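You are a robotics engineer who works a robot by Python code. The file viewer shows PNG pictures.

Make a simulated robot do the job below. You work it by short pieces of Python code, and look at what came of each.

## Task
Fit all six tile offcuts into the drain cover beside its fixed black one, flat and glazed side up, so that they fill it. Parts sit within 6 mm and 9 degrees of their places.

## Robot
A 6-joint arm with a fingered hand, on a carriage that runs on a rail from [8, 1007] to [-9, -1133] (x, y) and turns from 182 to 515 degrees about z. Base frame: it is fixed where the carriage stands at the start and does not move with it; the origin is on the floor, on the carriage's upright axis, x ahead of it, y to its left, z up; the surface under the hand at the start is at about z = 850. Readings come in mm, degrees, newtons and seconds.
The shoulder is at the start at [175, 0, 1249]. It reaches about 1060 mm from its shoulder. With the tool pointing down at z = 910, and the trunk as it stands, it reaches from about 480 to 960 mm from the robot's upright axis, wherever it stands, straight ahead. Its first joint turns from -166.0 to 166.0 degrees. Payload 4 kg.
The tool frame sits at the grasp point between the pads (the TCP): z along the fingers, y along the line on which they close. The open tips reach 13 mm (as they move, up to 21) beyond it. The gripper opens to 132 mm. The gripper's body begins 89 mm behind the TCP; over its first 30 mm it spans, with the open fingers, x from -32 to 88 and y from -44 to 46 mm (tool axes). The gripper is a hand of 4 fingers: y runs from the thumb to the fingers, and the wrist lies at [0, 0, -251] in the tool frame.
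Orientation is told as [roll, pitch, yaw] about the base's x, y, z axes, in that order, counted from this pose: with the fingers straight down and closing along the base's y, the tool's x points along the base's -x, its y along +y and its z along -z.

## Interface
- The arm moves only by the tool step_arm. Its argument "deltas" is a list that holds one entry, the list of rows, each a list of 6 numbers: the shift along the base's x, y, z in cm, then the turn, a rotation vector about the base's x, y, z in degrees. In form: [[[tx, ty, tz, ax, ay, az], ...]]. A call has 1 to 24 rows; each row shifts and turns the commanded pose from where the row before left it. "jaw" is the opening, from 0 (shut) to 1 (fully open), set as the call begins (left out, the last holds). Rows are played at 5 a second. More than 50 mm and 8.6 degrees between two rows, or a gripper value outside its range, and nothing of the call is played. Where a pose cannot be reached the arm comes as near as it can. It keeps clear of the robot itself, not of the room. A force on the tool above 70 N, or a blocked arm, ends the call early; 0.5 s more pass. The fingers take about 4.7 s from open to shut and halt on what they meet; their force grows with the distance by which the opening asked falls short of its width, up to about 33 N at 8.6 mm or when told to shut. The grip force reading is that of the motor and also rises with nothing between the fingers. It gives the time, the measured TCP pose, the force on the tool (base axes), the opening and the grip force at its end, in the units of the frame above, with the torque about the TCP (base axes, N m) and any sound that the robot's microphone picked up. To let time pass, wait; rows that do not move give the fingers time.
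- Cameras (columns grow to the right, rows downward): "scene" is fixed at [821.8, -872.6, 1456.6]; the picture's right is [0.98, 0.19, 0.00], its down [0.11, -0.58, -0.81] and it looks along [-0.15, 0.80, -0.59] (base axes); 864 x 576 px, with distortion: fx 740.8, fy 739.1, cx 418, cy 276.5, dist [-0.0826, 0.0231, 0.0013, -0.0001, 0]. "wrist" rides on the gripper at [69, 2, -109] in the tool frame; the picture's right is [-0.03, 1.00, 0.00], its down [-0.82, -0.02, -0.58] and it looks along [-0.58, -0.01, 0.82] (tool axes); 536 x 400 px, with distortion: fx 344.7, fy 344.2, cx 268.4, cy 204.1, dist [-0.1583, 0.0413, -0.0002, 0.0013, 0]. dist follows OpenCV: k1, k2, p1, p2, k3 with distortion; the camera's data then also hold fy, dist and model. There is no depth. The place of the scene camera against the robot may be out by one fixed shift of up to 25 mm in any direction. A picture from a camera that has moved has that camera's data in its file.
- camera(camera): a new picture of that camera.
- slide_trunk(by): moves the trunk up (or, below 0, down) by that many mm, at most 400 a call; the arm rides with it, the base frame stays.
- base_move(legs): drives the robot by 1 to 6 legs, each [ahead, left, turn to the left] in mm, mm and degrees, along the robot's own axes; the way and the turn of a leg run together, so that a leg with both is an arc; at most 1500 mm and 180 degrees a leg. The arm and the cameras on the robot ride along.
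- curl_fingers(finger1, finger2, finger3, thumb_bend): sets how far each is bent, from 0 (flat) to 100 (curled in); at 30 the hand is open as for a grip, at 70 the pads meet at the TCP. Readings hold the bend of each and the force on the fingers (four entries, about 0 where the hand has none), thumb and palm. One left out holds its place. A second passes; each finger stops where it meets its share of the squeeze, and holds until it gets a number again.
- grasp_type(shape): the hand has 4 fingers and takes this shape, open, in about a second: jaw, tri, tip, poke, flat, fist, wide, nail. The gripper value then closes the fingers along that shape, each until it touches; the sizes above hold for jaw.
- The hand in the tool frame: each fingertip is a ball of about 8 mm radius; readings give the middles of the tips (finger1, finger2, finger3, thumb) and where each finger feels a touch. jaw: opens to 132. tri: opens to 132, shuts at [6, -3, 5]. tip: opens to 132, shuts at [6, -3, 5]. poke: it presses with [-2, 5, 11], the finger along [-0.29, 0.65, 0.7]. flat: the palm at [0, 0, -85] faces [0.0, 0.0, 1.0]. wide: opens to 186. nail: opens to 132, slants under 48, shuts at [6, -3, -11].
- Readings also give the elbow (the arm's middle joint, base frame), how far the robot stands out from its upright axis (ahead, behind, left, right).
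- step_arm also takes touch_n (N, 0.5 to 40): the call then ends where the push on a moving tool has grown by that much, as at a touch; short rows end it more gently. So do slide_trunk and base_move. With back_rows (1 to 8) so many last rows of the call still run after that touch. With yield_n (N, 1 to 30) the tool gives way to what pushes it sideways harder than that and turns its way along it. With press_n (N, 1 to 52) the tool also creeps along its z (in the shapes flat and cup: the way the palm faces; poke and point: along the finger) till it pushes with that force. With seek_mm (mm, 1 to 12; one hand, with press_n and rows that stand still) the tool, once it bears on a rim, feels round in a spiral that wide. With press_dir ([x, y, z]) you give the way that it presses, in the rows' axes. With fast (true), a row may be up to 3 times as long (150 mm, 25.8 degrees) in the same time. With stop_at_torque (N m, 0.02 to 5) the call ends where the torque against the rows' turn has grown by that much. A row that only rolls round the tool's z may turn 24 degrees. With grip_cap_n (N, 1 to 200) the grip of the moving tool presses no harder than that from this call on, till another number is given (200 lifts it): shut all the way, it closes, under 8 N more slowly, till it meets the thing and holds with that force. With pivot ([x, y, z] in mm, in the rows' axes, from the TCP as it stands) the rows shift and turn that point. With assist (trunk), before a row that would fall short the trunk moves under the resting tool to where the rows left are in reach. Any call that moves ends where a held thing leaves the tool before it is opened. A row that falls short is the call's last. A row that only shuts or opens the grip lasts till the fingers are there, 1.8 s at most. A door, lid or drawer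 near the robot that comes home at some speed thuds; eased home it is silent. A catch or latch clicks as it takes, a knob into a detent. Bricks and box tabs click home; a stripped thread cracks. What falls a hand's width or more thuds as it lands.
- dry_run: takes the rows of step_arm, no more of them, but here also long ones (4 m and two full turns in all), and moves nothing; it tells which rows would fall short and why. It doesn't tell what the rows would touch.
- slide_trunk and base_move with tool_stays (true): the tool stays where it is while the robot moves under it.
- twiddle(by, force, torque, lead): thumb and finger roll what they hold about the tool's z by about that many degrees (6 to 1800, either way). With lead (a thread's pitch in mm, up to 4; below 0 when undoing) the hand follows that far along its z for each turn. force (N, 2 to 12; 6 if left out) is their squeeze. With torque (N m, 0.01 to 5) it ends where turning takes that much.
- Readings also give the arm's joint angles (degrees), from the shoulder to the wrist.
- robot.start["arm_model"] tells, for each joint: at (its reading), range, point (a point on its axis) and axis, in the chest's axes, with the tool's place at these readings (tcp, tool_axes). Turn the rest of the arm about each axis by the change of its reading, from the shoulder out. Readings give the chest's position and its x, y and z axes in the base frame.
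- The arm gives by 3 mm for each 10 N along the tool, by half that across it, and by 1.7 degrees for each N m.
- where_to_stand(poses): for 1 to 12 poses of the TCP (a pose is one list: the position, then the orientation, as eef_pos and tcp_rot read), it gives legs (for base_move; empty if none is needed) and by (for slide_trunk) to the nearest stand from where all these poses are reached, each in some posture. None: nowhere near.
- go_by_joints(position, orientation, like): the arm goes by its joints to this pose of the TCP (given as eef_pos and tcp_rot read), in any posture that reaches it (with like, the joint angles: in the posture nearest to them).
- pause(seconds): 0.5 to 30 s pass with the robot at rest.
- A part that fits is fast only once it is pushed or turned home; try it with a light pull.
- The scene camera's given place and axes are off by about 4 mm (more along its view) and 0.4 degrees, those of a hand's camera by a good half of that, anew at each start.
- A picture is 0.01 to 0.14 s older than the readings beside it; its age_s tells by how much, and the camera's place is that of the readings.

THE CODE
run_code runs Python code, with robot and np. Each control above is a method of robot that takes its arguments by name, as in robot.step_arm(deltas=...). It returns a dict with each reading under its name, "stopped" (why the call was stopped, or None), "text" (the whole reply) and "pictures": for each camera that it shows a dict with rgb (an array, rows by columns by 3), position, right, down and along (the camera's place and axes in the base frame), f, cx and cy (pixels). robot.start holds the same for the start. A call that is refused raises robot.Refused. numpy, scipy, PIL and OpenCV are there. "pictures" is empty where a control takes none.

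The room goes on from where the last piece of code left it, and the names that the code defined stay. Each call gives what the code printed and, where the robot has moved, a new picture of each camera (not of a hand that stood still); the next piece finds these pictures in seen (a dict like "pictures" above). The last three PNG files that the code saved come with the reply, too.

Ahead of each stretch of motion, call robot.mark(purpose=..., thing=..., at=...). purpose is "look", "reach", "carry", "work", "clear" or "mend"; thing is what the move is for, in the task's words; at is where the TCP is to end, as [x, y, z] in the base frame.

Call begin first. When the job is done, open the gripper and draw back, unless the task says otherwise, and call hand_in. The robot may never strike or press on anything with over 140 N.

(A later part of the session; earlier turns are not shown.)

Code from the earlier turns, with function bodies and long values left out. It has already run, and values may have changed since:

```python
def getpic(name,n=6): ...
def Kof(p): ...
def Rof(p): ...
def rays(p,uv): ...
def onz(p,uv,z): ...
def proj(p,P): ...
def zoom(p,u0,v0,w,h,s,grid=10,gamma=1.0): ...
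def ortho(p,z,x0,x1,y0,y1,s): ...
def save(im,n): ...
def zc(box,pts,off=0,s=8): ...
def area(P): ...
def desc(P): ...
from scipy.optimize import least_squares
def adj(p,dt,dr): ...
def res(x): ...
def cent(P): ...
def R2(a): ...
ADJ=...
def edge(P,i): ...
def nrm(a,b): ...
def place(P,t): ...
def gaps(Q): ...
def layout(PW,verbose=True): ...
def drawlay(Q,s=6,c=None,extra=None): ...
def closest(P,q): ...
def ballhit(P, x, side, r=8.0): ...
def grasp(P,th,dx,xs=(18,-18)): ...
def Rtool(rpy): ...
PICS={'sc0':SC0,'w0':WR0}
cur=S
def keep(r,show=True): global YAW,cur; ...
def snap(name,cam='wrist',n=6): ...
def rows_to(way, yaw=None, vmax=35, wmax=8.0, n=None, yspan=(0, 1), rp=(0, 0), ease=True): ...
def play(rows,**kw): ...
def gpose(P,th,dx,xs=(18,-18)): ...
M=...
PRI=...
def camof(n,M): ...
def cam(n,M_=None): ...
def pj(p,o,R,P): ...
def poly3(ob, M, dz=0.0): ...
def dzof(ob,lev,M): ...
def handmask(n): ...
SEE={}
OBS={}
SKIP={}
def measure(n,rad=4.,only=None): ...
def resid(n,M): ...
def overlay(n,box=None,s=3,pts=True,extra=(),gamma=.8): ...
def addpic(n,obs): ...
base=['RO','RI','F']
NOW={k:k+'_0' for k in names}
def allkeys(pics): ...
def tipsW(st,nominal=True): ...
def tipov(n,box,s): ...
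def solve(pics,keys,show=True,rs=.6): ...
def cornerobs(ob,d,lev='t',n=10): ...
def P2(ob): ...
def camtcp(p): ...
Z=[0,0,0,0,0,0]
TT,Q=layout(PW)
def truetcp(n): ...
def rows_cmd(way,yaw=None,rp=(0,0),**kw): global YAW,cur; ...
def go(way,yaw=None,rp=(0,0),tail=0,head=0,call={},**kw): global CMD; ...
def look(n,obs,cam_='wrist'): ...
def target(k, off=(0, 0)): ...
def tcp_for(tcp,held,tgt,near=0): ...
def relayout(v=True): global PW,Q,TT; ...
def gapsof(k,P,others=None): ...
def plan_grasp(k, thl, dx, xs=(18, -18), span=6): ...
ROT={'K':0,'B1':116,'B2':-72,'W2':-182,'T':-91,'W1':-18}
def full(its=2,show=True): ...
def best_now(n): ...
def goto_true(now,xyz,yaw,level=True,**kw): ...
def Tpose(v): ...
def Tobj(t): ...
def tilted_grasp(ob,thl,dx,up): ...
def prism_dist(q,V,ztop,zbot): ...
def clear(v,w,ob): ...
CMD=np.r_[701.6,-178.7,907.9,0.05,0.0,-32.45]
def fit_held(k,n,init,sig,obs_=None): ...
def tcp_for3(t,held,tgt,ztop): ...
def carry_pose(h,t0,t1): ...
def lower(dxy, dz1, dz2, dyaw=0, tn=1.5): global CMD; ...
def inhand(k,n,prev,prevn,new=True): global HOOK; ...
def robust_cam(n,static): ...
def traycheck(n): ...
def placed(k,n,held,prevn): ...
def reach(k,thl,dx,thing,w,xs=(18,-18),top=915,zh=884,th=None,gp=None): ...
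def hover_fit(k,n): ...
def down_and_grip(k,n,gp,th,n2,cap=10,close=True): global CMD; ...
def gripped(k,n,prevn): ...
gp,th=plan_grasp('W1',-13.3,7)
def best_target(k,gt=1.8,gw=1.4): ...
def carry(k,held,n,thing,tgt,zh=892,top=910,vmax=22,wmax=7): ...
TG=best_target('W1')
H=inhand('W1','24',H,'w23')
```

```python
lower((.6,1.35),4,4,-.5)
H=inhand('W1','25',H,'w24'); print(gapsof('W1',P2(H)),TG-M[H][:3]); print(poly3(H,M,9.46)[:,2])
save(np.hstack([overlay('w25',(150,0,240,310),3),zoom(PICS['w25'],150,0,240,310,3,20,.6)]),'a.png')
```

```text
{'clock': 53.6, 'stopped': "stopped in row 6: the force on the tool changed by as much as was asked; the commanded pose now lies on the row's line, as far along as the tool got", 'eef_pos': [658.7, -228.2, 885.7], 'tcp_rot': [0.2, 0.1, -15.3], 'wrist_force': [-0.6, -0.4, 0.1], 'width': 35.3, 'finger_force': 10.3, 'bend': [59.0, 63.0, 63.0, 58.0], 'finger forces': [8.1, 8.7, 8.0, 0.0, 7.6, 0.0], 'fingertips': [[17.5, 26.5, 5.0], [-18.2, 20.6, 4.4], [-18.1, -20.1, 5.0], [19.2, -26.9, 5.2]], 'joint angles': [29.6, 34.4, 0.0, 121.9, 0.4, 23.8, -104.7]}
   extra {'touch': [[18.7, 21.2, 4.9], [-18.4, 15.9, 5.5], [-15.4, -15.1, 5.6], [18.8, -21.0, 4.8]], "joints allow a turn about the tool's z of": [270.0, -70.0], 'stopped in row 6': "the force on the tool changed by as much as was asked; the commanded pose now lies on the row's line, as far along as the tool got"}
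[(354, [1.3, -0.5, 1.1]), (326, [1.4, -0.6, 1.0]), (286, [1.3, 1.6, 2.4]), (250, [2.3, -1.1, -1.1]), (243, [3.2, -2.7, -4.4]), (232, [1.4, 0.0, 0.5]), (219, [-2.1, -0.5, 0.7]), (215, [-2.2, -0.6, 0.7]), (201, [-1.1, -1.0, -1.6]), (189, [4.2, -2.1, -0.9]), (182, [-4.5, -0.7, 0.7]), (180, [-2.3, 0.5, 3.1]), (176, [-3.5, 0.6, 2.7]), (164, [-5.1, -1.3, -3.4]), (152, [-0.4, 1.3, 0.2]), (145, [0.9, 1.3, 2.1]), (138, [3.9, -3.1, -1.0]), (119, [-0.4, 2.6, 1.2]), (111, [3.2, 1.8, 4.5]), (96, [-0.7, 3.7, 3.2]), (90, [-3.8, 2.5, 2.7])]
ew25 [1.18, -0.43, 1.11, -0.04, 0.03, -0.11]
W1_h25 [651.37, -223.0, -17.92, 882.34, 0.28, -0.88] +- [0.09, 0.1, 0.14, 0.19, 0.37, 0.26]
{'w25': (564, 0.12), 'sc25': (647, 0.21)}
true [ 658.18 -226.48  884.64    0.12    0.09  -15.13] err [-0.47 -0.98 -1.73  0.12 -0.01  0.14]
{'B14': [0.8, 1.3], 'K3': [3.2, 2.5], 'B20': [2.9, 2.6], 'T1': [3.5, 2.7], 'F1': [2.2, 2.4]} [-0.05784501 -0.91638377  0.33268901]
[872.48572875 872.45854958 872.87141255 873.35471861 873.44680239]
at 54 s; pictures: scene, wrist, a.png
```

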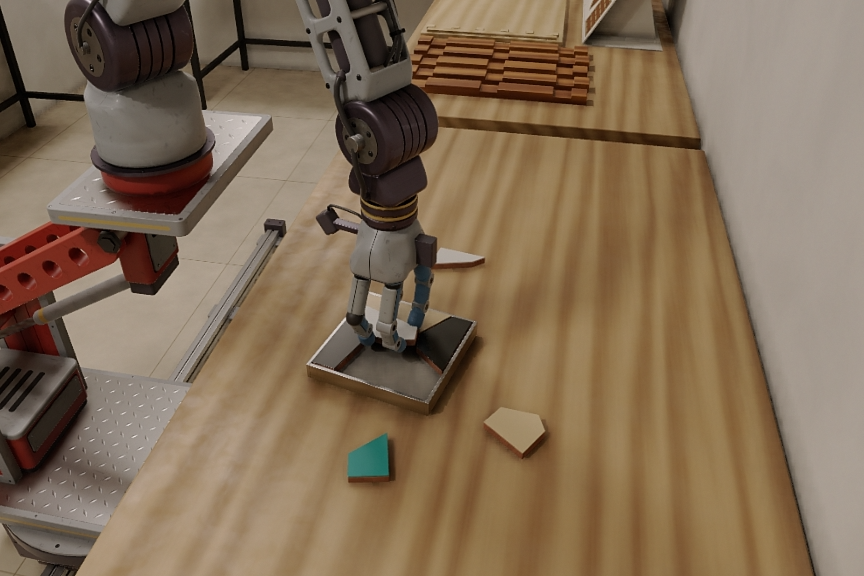

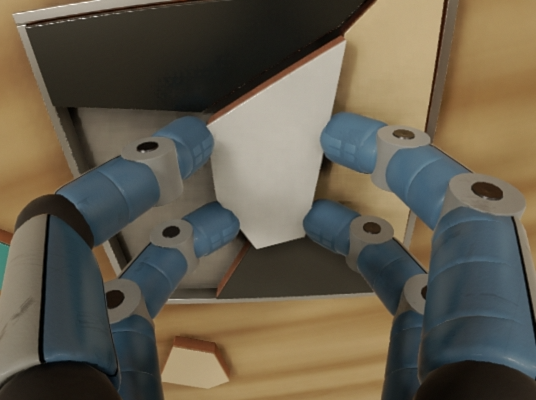

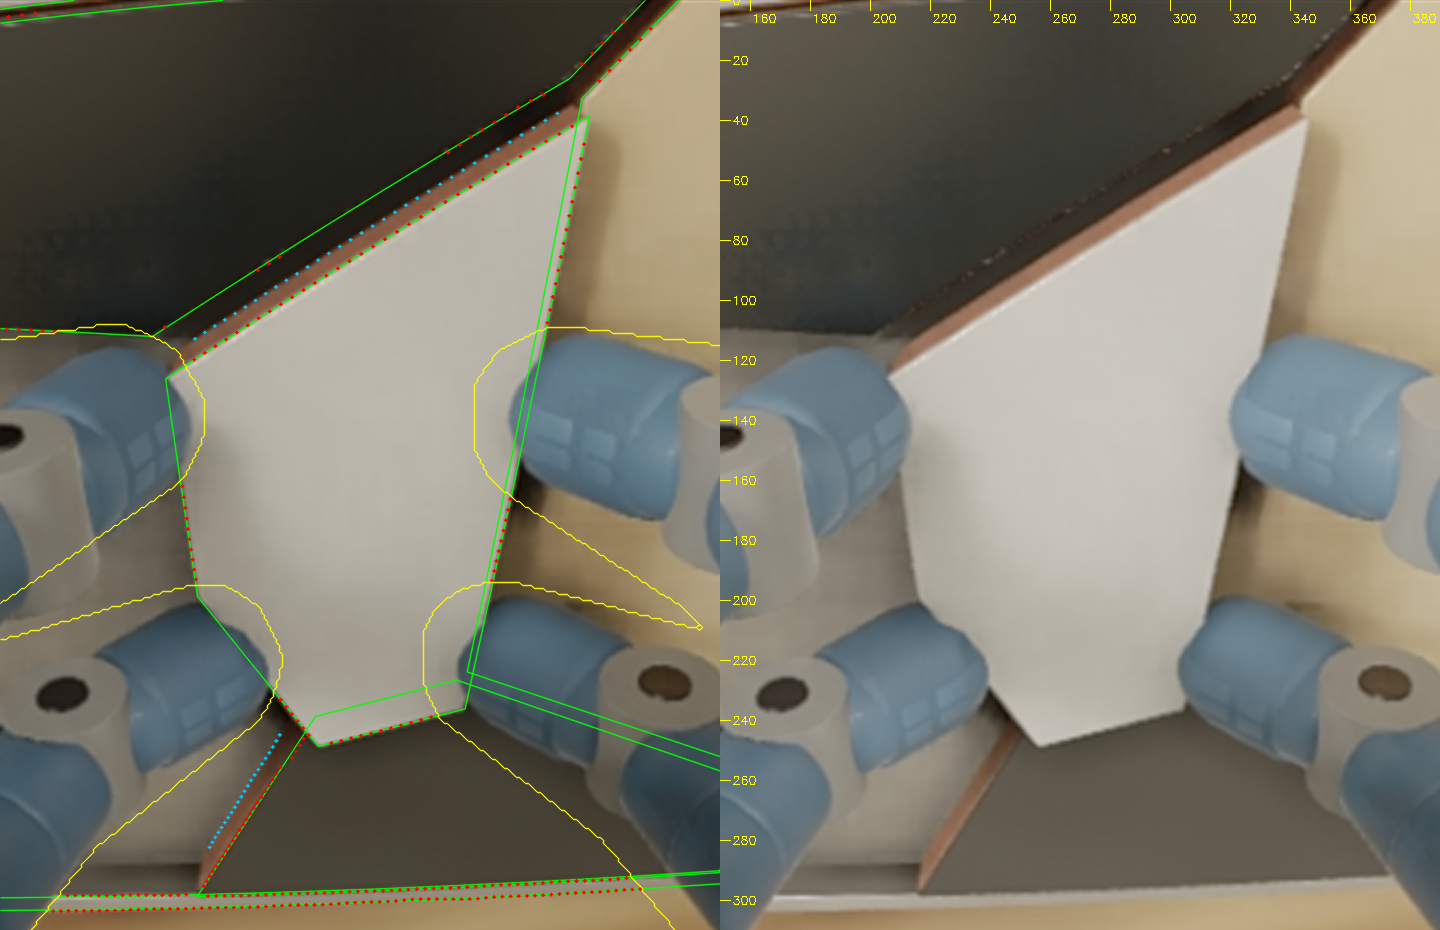

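```python
robot.mark(purpose='clear',thing='five-sided white tile offcut',at=[float(v) for v in cur['eef_pos']])
play([Z]*3,jaw=49/132)
placed('W1','26',H,'25')
```

```text
{'clock': 55.5, 'stopped': None, 'eef_pos': [658.4, -226.1, 886.8], 'tcp_rot': [0.3, 0.1, -15.3], 'wrist_force': [0.5, 0.2, 3.5], 'width': 50.3, 'finger_force': 0.1, 'bend': [54.0, 54.0, 55.0, 55.0], 'finger forces': [1.8, 1.1, 0.0, 0.1, 0.0, 0.0], 'fingertips': [[17.7, 35.3, 6.6], [-18.3, 33.7, 6.1], [-18.5, -32.0, 5.1], [18.7, -31.9, 4.4]], 'joint angles': [29.7, 34.3, 0.0, 121.9, 0.7, 24.0, -105.0]}
   extra {'mean force': [-0.06, 0.01, 1.11], 'touch': [[17.7, 35.2, 15.2], [-19.1, 34.8, 14.9], None, None], "joints allow a turn about the tool's z of": [270.0, -70.0]}
ew26 [1.24, -0.24, 0.03, -0.07, 0.07, -0.1]
W1_in26 [651.69, -223.21, -19.39] +- [0.07, 0.07, 0.14]
{'w26': (707, 0.19), 'sc26': (716, 0.21)}
{'B14': [-0.4, 2.2], 'K3': [3.1, 3.9], 'B20': [2.4, 2.8], 'T1': [2.4, 2.3], 'F1': [2.4, 2.1]} [ 651.57062813 -223.90507443  -18.40003059]
free: 873.18 W1_in26 [651.9, -223.28, -19.34, 872.61, -0.24, -0.24] +- [0.1, 0.09, 0.16, 0.23, 0.73, 0.35]
{'w26': (707, 0.13), 'sc26': (716, 0.21)}
at 56 s; pictures: scene, wrist, a.png, b.png
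```

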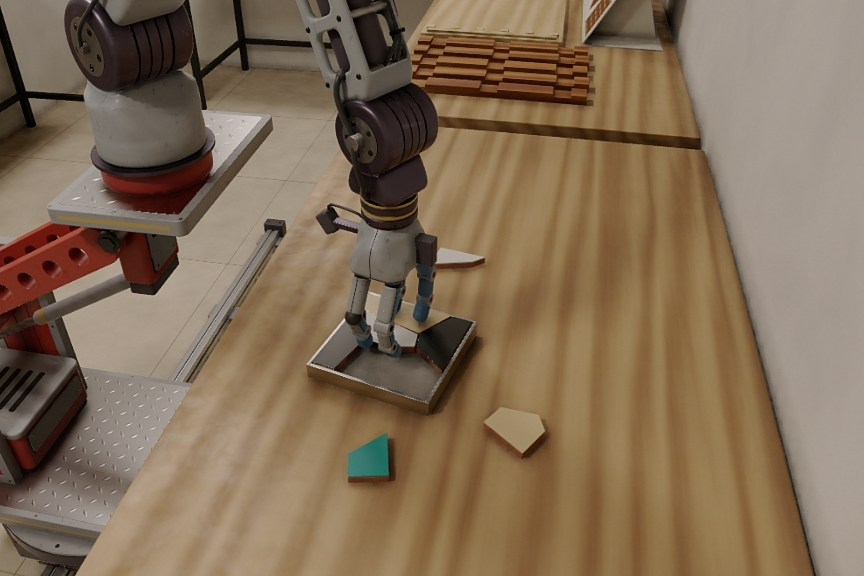

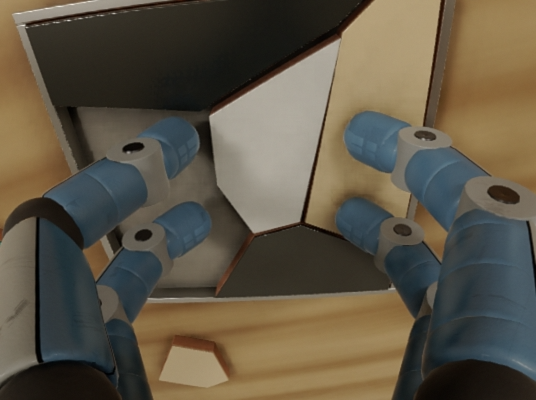

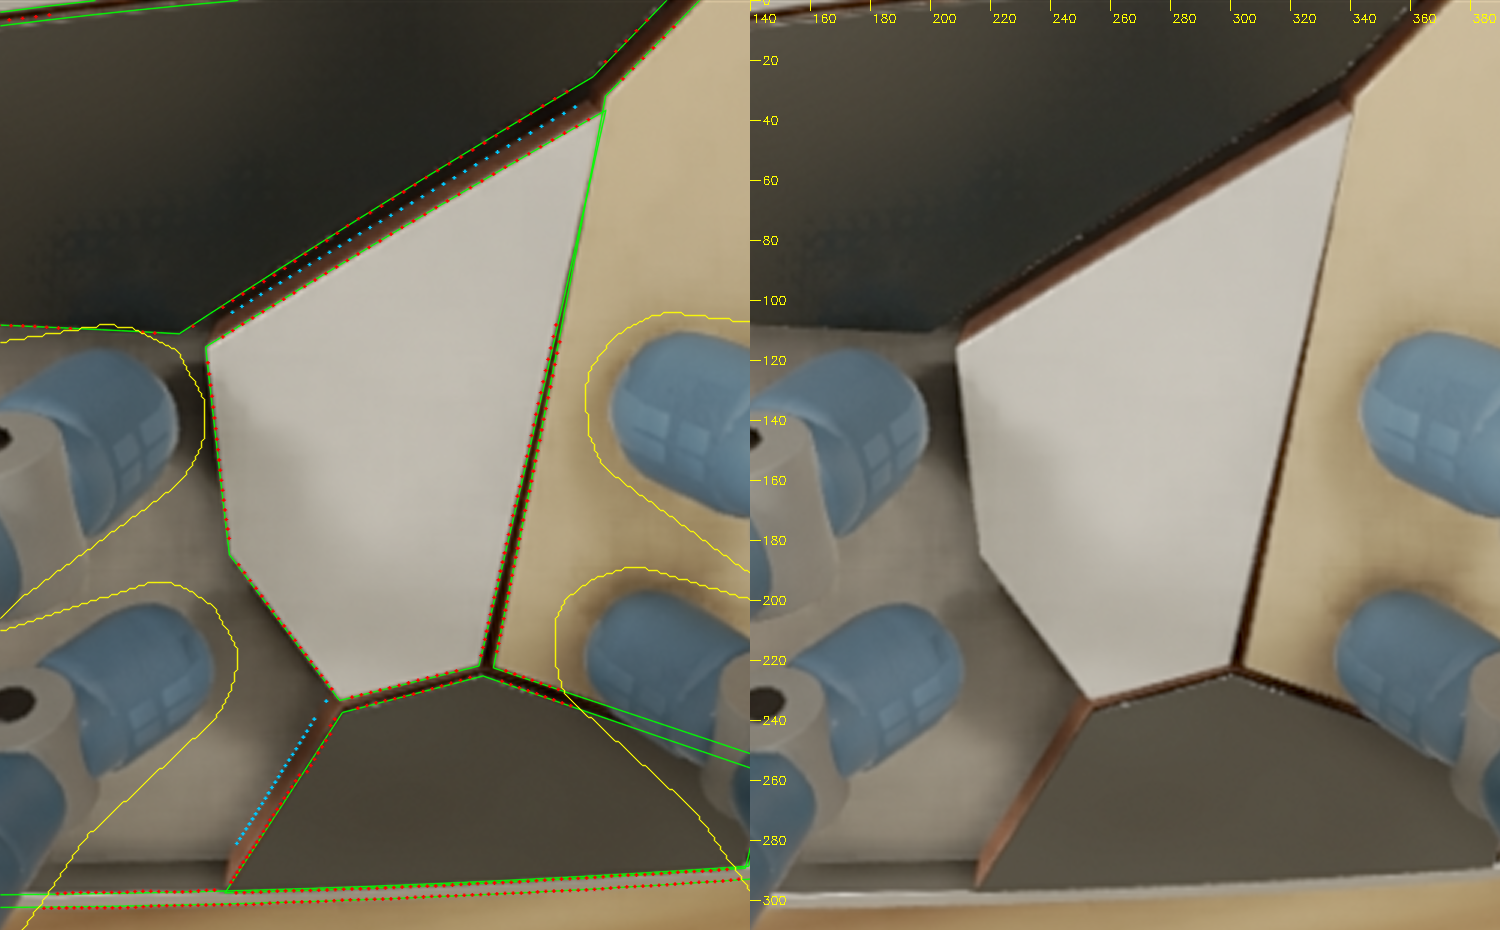

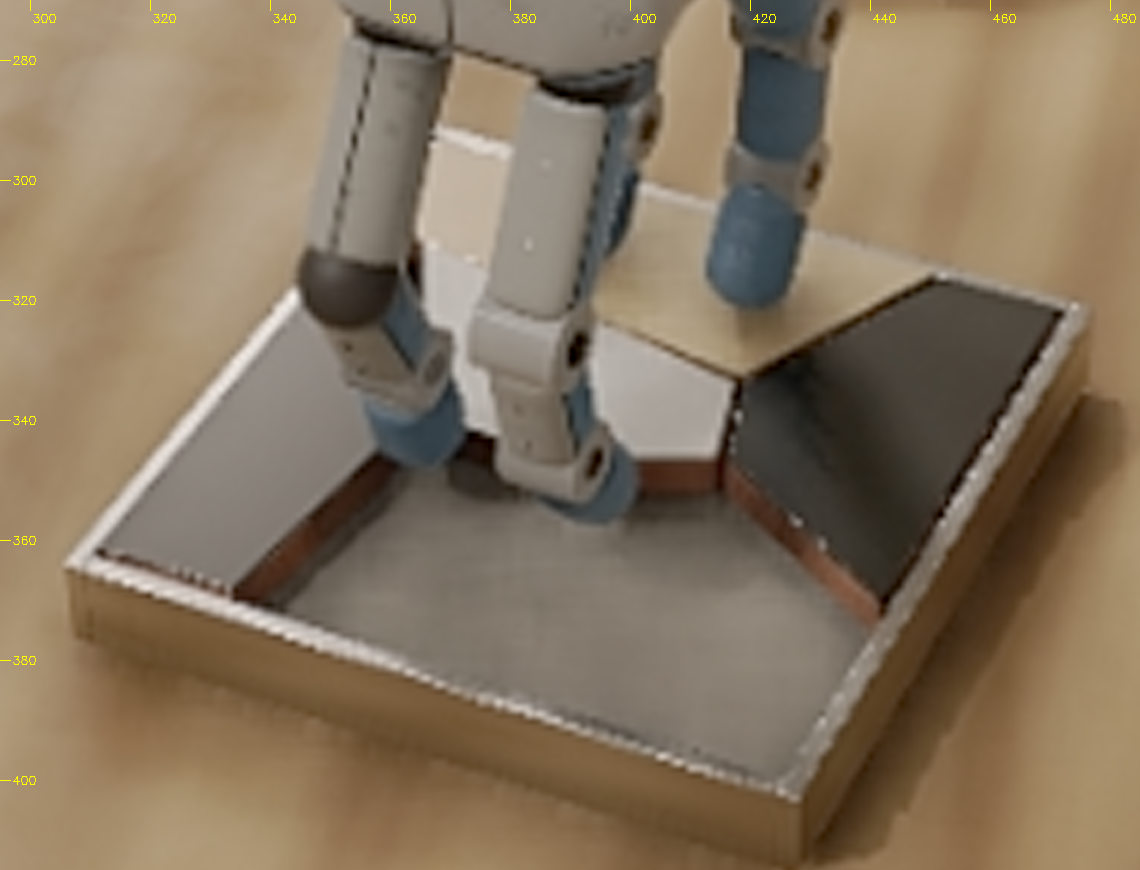

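```python
CMD[2]=887.5
reach('W2',-180.3,4,'wedge-shaped white tile offcut',50,th=plan_grasp('W2',-180.3,4)[1],gp=plan_grasp('W2',-180.3,4)[0],zh=885)
def hover_fit(k,n):
    look('w'+n,[NOW[k]]); look('sc'+n,base+[o for o in NOW.values() if '_in' in o],'scene'); SKIP['sc'+n]={('F',3,'g'),('F',3,'b'),('RI',1,'t')}
    PRI['ew'+n]=(np.zeros(6),np.r_[.9,.9,.9,.12,.12,.12])
    for rad in(8,5,2.5):
        measure('w'+n,rad)
        if rad>3: OBS['w'+n]=[e for e in OBS['w'+n] if e[2]!='b']
        solve(['w'+n],['ew'+n],rad<3,rad/3)
    print('true',truetcp('w'+n).round(2),'err',(truetcp('w'+n)-CMD).round(2)); save(overlay('w'+n,None,2),'a.png')
hover_fit('W2','27')
```

```text
W2 [707.6 -33.8] yaw 2.1 w [20.4 37.4] sl [13. 13. 13. 13.] e [3, 1, 3, 1] m [24.  7.  5. 15.]
W2 [707.6 -33.8] yaw 2.1 w [20.4 37.4] sl [13. 13. 13. 13.] e [3, 1, 3, 1] m [24.  7.  5. 15.]
8 every row is in reach
{'clock': 57.8, 'stopped': None, 'eef_pos': [707.5, -34.2, 882.1], 'tcp_rot': [0.2, -0.1, 1.9], 'wrist_force': [-0.6, 0.3, 0.1], 'width': 50.3, 'finger_force': 0.1, 'bend': [55.0, 55.0, 55.0, 55.0], 'finger forces': [0.1, 0.0, 0.1, 0.1, 0.0, 0.0], 'fingertips': [[18.5, 32.7, 6.2], [-17.8, 33.9, 4.7], [-18.5, -32.0, 5.1], [19.2, -32.4, 4.2]], 'joint angles': [4.4, 34.1, 0.0, 123.7, 0.2, 22.2, -96.5]}
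   extra {"joints allow a turn about the tool's z of": [270.0, -70.0]}
CMD [707.58 -33.82 885.     0.     0.1    2.07]
ew27 [0.8, 0.01, 0.64, 0.01, 0.05, -0.01]
{'w27': (118, 0.04)}
true [706.71 -33.9  881.67   0.25   0.09   1.85] err [-0.87 -0.08 -3.33  0.25 -0.01 -0.23]
at 58 s; pictures: scene, wrist, a.png
```

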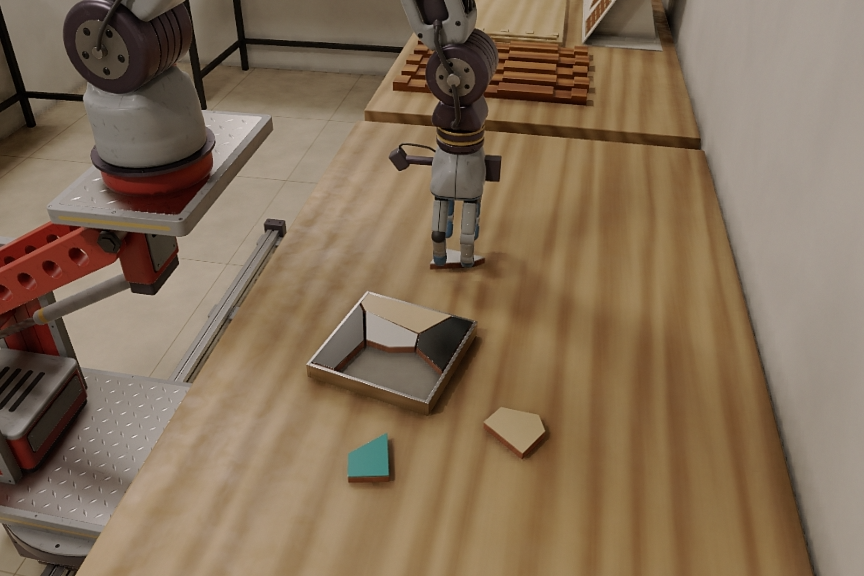

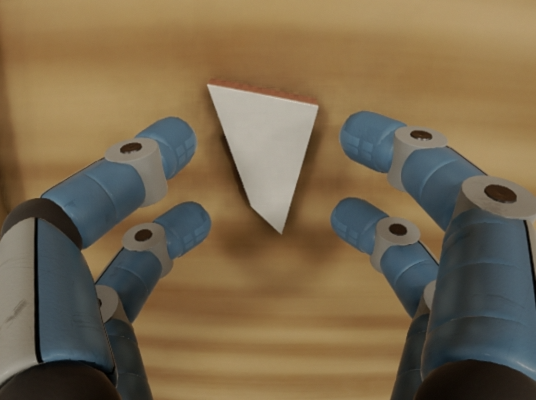

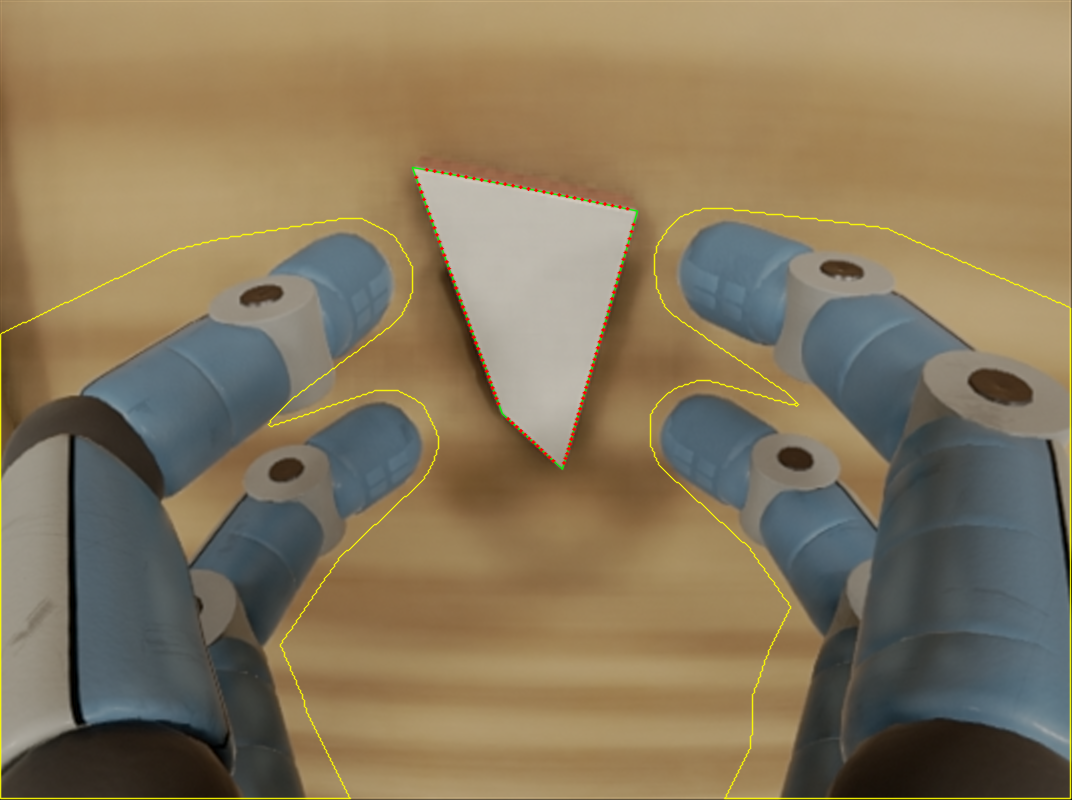

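```python
CMD[2]=882.4
pics=['sc0','w0','w1','w4','w5','w7','sc7','w10','w11','sc11','w14','w15','w21','w22','w26','w27','sc27']
full(1,False)
for k in('K','B1','W1'): print(gapsof(k,P2(NOW[k])))
gp,th=plan_grasp('W2',-180.3,4.5)
H=down_and_grip('W2','27',gp,th,'28')
```

```text
gap [2.07 1.62] rms 0.16
{'B1': array([ 661.2, -184.3,  115.9]), 'K': array([ 604.7, -245.7,    2.4]), 'B2': array([ 639.7, -277.2,  -72. ]), 'W2': array([ 694.5, -301.4,  177.8]), 'T': array([ 686.6, -268.2,  -91.1]), 'W1': array([ 652. , -224.3,  -18. ])}
t 18
{'B13': [2.6, 2.5], 'RI0': [1.5, 1.1], 'RI1': [0.8, 0.8], 'B21': [2.2, 2.4], 'W10': [3.1, 3.9]}
{'RI3': [0.8, 2.5], 'RI0': [1.3, 1.7], 'F0': [2.0, 2.8], 'K4': [2.6, 2.5], 'W14': [-0.1, 2.3]}
{'B14': [-0.1, 2.3], 'K3': [3.1, 3.9], 'B20': [2.4, 2.8], 'T1': [2.4, 2.3], 'F1': [2.5, 2.1]}
W2 [708.  -34.3] yaw 2.0 w [20.2 37.1] sl [13. 13. 13. 13.] e [3, 1, 3, 1] m [24.  6.  6. 16.]
{'clock': 60.1, 'stopped': "stopped in row 8: the force on the tool changed by as much as was asked; the commanded pose now lies on the row's line, as far along as the tool got", 'eef_pos': [709.1, -33.9, 864.2], 'tcp_rot': [0.1, 0.0, 2.3], 'wrist_force': [0.7, -0.8, 1.6], 'width': 50.3, 'finger_force': 0.1, 'bend': [55.0, 55.0, 55.0, 55.0], 'finger forces': [0.4, 0.0, 0.0, 0.0, 0.0, 0.0], 'fingertips': [[17.9, 32.6, 4.7], [-17.8, 33.9, 4.7], [-18.5, -32.0, 5.1], [19.2, -32.4, 4.2]], 'joint angles': [4.4, 36.5, 0.0, 123.2, 0.3, 20.2, -97.1]}
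   extra {"joints allow a turn about the tool's z of": [270.0, -70.0], 'stopped in row 8': "the force on the tool changed by as much as was asked; the commanded pose now lies on the row's line, as far along as the tool got"}
z true about 863.7914735981116
{'clock': 62.5, 'stopped': None, 'eef_pos': [709.1, -33.8, 864.1], 'tcp_rot': [0.1, 0.0, 2.3], 'wrist_force': [0.3, 0.2, 0.6], 'width': 26.9, 'finger_force': 10.0, 'bend': [61.0, 67.0, 65.0, 60.0], 'finger forces': [8.4, 8.5, 8.3, 0.0, 8.6, 0.1], 'fingertips': [[17.4, 23.4, 5.0], [-17.9, 14.2, 4.9], [-17.7, -15.6, 5.4], [19.1, -23.6, 5.0]], 'joint angles': [4.4, 36.6, 0.0, 123.2, 0.2, 20.2, -97.0]}
   extra {'mean force': [-0.04, 0.13, 0.75], 'touch': [[20.4, 18.4, 5.2], [-17.4, 9.1, 4.7], [-16.4, -9.8, 4.9], [19.8, -19.4, 4.6]], "joints allow a turn about the tool's z of": [270.0, -70.0]}
W2_h28 [702.78, -35.27, -0.82, 861.26, 0.01, -0.14] +- [0.73, 0.73, 0.19, 0.15, 0.29, 0.26]
ew28 [0.32, -0.46, 0.69, 0.04, 0.01, 0.0]
{'w28': (65, 0.07)}
true [708.93 -33.72 863.75   0.1    0.1    2.3 ] err [-0.31  0.07 -0.75  0.1  -0.    0.06] depth 2.4907200633178945
at 63 s; pictures: scene, wrist, a.png
```

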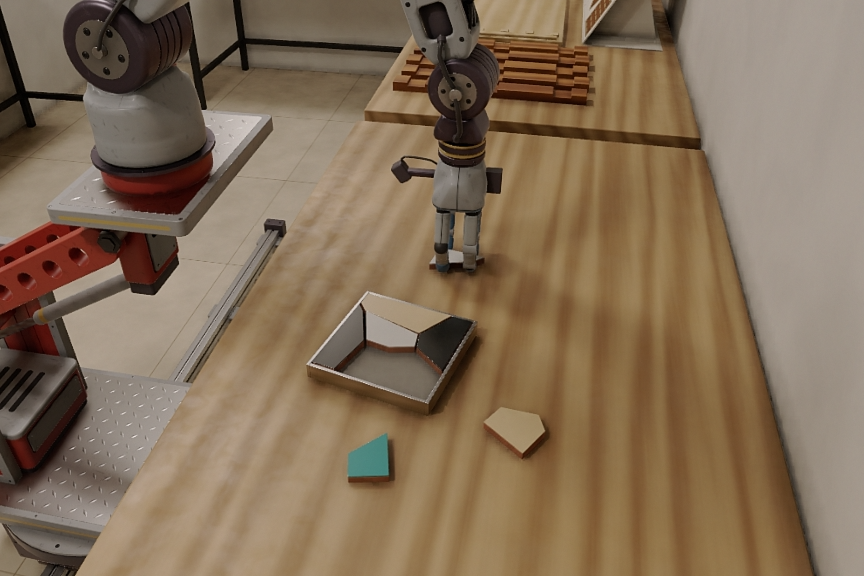

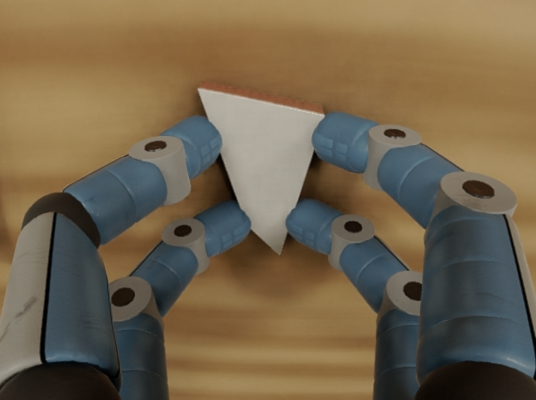

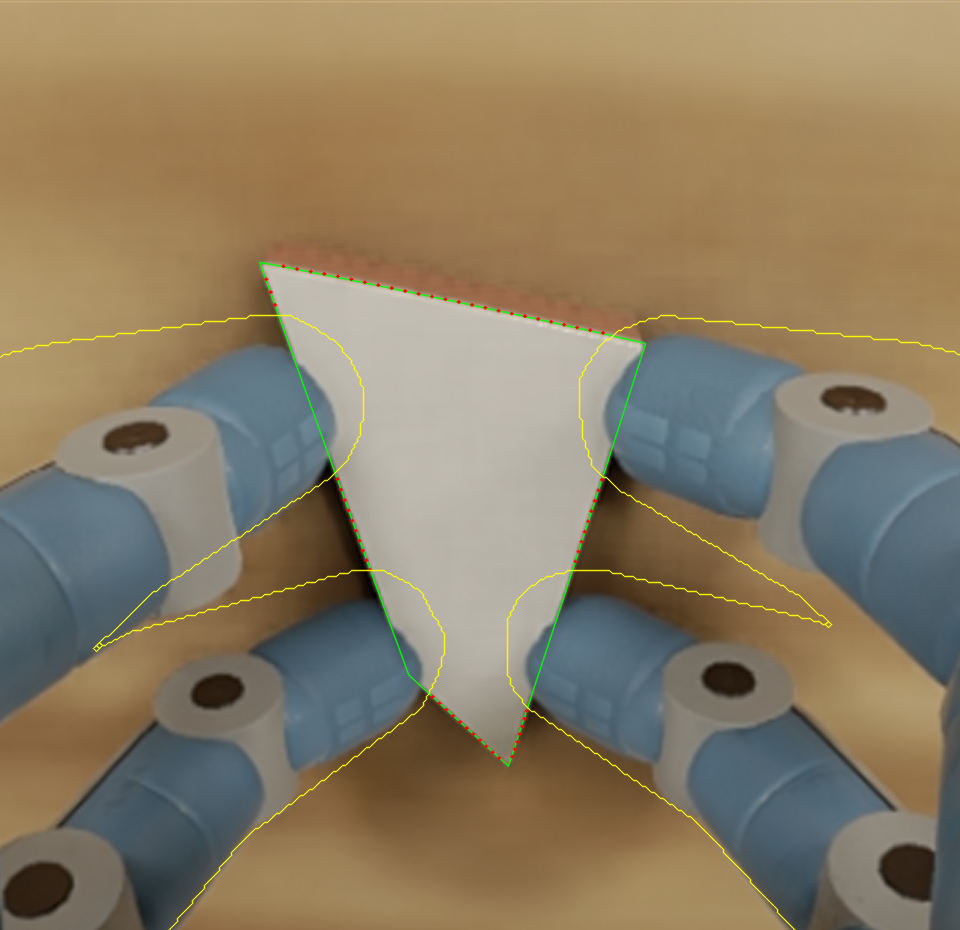

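```python
def carry(k,held,n,thing,tgt,zh=891,top=908,vmax=22,wmax=7,ys=None,nrows=None):
    t=truetcp('w'+n); err=t-CMD; xy,yw=tcp_for(t,M[held],tgt,ROT[k]); print(xy,yw)
    robot.mark(purpose='carry',thing=thing,at=[float(xy[0]),float(xy[1]),885.])
    xy=xy-err[:2]*.5; ez=err[2]*.7; p0=CMD[:3].copy(); L=np.linalg.norm(xy-p0[:2])+55
    way=[p0+[0,0,36],[*(p0[:2]*.6+xy*.4),top-ez],[*(p0[:2]*.08+xy*.92),top-5-ez],[*xy,zh-ez]]; kw=dict(rp=tuple(CMD[3:5]),vmax=vmax,wmax=wmax,yspan=ys or (12/L,1-8/L),n=nrows)
    rows=rows_cmd(way,yw-err[5],**kw); print(len(rows),'rows',np.linalg.norm(np.array(rows)[:,3:],axis=1).max())
    assert len(rows)<=24
    d=robot.dry_run(deltas=[rows])['text']; assert 'every row' in d,d
    return go(way,yw-err[5],tail=1 if len(rows)<24 else 0,**kw)
TG=best_target('W2',gw=1.4)
r=carry('W2',H,'28','wedge-shaped white tile offcut',TG,wmax=8.4,vmax=30,ys=(.02,.995),nrows=24)
if not r['stopped']:
    H=inhand('W2','29',H,'w28'); print(gapsof('W2',P2(H)),TG-M[H][:3])
    save(overlay('w29'),'a.png')
```

```text
target [ 694.61 -301.56  177.51] nominal [ 694.51 -301.41  177.5 ] {'B23': [2.2, 2.2], 'RI1': [1.4, 1.4], 'RI2': [1.4, 1.4], 'T3': [2.1, 2.3]}
[ 688.41411159 -302.92432541] -179.3658237056038
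24 rows 7.9893349027289995
{'clock': 67.8, 'stopped': None, 'eef_pos': [688.7, -304.0, 892.7], 'tcp_rot': [0.3, 0.1, -179.3], 'wrist_force': [1.0, 0.6, 0.5], 'width': 26.9, 'finger_force': 10.1, 'bend': [61.0, 67.0, 65.0, 60.0], 'finger forces': [8.2, 8.6, 8.2, 0.0, 8.6, 0.0], 'fingertips': [[17.4, 23.4, 5.0], [-17.9, 14.2, 4.9], [-17.7, -15.6, 5.4], [19.1, -23.6, 5.0]], 'joint angles': [35.2, 38.8, 0.0, 110.0, -0.4, 31.0, 54.5]}
   extra {'touch': [[19.6, 18.0, 4.4], [-16.3, 7.3, 4.7], [-16.8, -10.3, 4.5], [19.5, -19.0, 4.9]], "joints allow a turn about the tool's z of": [120.0, -220.0]}
CMD [ 688.57 -302.96  891.53    0.      0.1  -179.43]
[(267, [0.4, -0.8, 0.3]), (257, [0.0, -1.0, 0.2]), (251, [0.0, -0.5, -0.1]), (236, [0.1, -1.7, -4.7]), (221, [3.8, -0.5, 0.9]), (215, [0.1, -1.8, -6.2]), (206, [-0.6, 2.1, 4.2]), (181, [3.3, -1.3, -4.2]), (174, [3.3, -1.3, -4.2]), (170, [0.5, -3.3, -4.6]), (168, [-0.1, 0.5, 4.3]), (163, [3.1, -1.6, -3.5]), (162, [-3.2, -3.5, -3.5]), (152, [-0.4, 1.6, 2.7]), (149, [-0.6, 1.6, 2.4]), (140, [-1.1, 3.1, 1.5]), (130, [-3.8, -0.2, 3.5]), (126, [3.2, 2.2, 3.0]), (125, [3.3, 2.4, 3.1]), (119, [-3.6, 0.7, 4.6]), (75, [-5.4, 3.4, 4.6])]
ew29 [-0.05, -0.7, 0.01, -0.09, -0.0, 0.02]
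W2_h29 [695.3, -302.65, 177.52, 888.15, -0.05, 0.36] +- [0.13, 0.13, 0.17, 0.23, 0.38, 0.28]
{'w29': (516, 0.18), 'sc29': (550, 0.17)}
true [ 689.05 -304.07  890.76    0.33    0.1  -179.34] err [ 0.48 -1.11 -0.77  0.33  0.    0.09]
{'B23': [3.5, 3.5], 'RI1': [0.5, 0.5], 'RI2': [0.5, 0.5], 'T3': [3.3, 3.5]} [-0.69128655  1.09594144 -0.0152718 ]
at 68 s; pictures: scene, wrist, a.png
```

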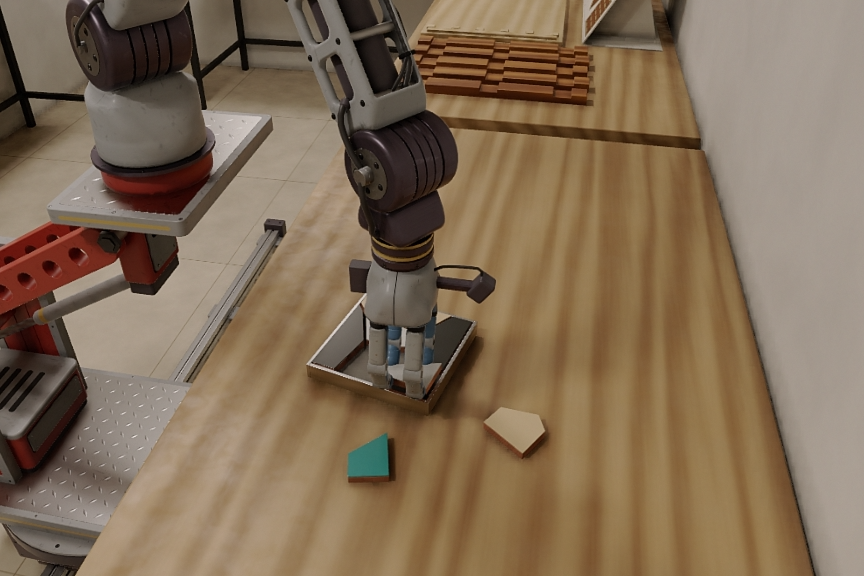

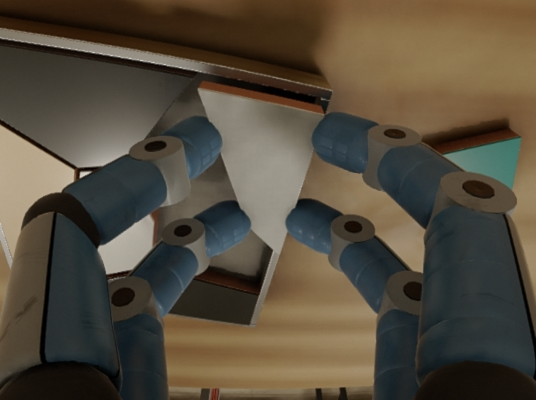

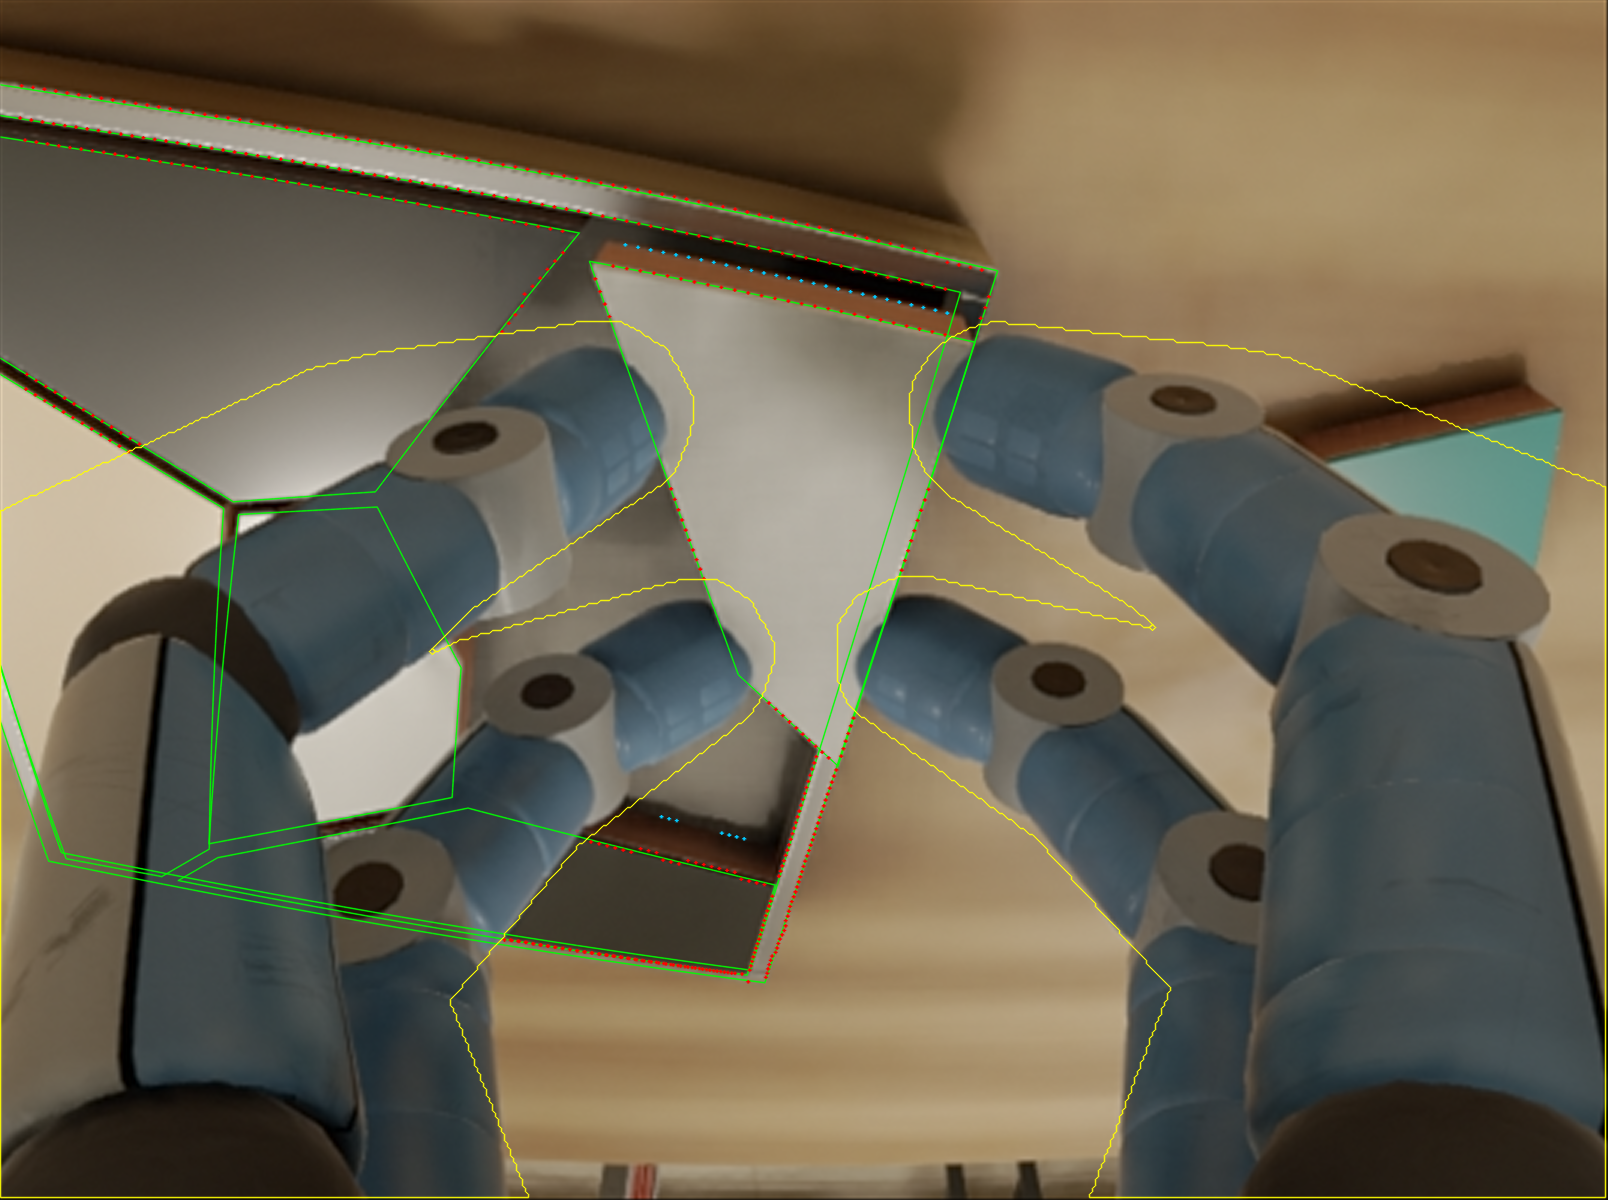

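```python
lower((-.4,.55),5.5,4,0)
H=inhand('W2','30',H,'w29'); print(gapsof('W2',P2(H)),TG-M[H][:3]); print(poly3(H,M,9.46)[:,2])
save(np.hstack([overlay('w30',(150,50,220,300),3),zoom(PICS['w30'],150,50,220,300,3,20,.6)]),'a.png'); save(zoom(PICS['sc30'],360,340,100,80,10,20,.7),'b.png')
```

```text
{'clock': 69.7, 'stopped': "stopped in row 7: the force on the tool changed by as much as was asked; the commanded pose now lies on the row's line, as far along as the tool got", 'eef_pos': [688.1, -303.2, 884.7], 'tcp_rot': [0.3, 0.1, -179.4], 'wrist_force': [0.4, 0.3, 0.7], 'width': 26.9, 'finger_force': 9.8, 'bend': [61.0, 67.0, 65.0, 60.0], 'finger forces': [8.5, 9.1, 8.0, 0.0, 9.0, 0.1], 'fingertips': [[17.4, 23.4, 5.0], [-17.9, 14.2, 4.9], [-17.7, -15.6, 5.4], [19.1, -23.6, 5.0]], 'joint angles': [35.1, 39.5, 0.0, 110.1, -0.4, 30.2, 54.6]}
   extra {'touch': [[19.9, 18.6, 5.5], [-16.5, 9.2, 5.9], [-17.0, -10.1, 5.8], [19.9, -17.4, 4.9]], "joints allow a turn about the tool's z of": [110.0, -220.0], 'stopped in row 7': "the force on the tool changed by as much as was asked; the commanded pose now lies on the row's line, as far along as the tool got"}
[(288, [0.3, -0.1, -0.1]), (279, [0.4, -0.3, 0.1]), (246, [0.3, -1.3, -4.9]), (242, [0.5, -0.4, 0.0]), (232, [-3.2, -2.2, 1.4]), (220, [-0.1, 1.6, -0.4]), (210, [0.5, -2.0, -3.8]), (197, [0.5, -2.2, -3.6]), (193, [-3.1, -3.5, -5.1]), (189, [0.4, -2.6, -4.8]), (185, [0.7, -2.5, -3.7]), (182, [4.0, -0.8, -5.6]), (178, [0.1, 1.2, 4.0]), (172, [-3.0, -3.1, -3.6]), (156, [4.1, -1.0, -5.4]), (149, [-3.5, 0.6, 3.3]), (142, [-2.5, -3.8, -2.0]), (128, [4.1, -1.1, -5.2]), (118, [1.9, -0.9, -2.4]), (116, [-3.1, -2.0, 0.8]), (113, [3.7, 2.7, 3.3])]
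ew30 [0.28, -0.09, -0.12, -0.11, -0.01, 0.01]
W2_h30 [695.15, -302.01, 177.27, 880.82, 0.22, 0.48] +- [0.13, 0.12, 0.17, 0.23, 0.38, 0.28]
{'w30': (531, 0.19), 'sc30': (494, 0.18)}
true [ 688.91 -303.39  883.38    0.21    0.04 -179.49] err [ 0.74 -0.98 -0.14  0.21 -0.06 -0.06]
{'B23': [2.7, 2.8], 'RI1': [1.2, 1.0], 'RI2': [0.8, 0.6], 'T3': [2.8, 2.7]} [-0.53984     0.45585589  0.24054411]
[871.11229869 871.1875024  871.61402497 871.70722825]
at 70 s; pictures: scene, wrist, a.png, b.png
```

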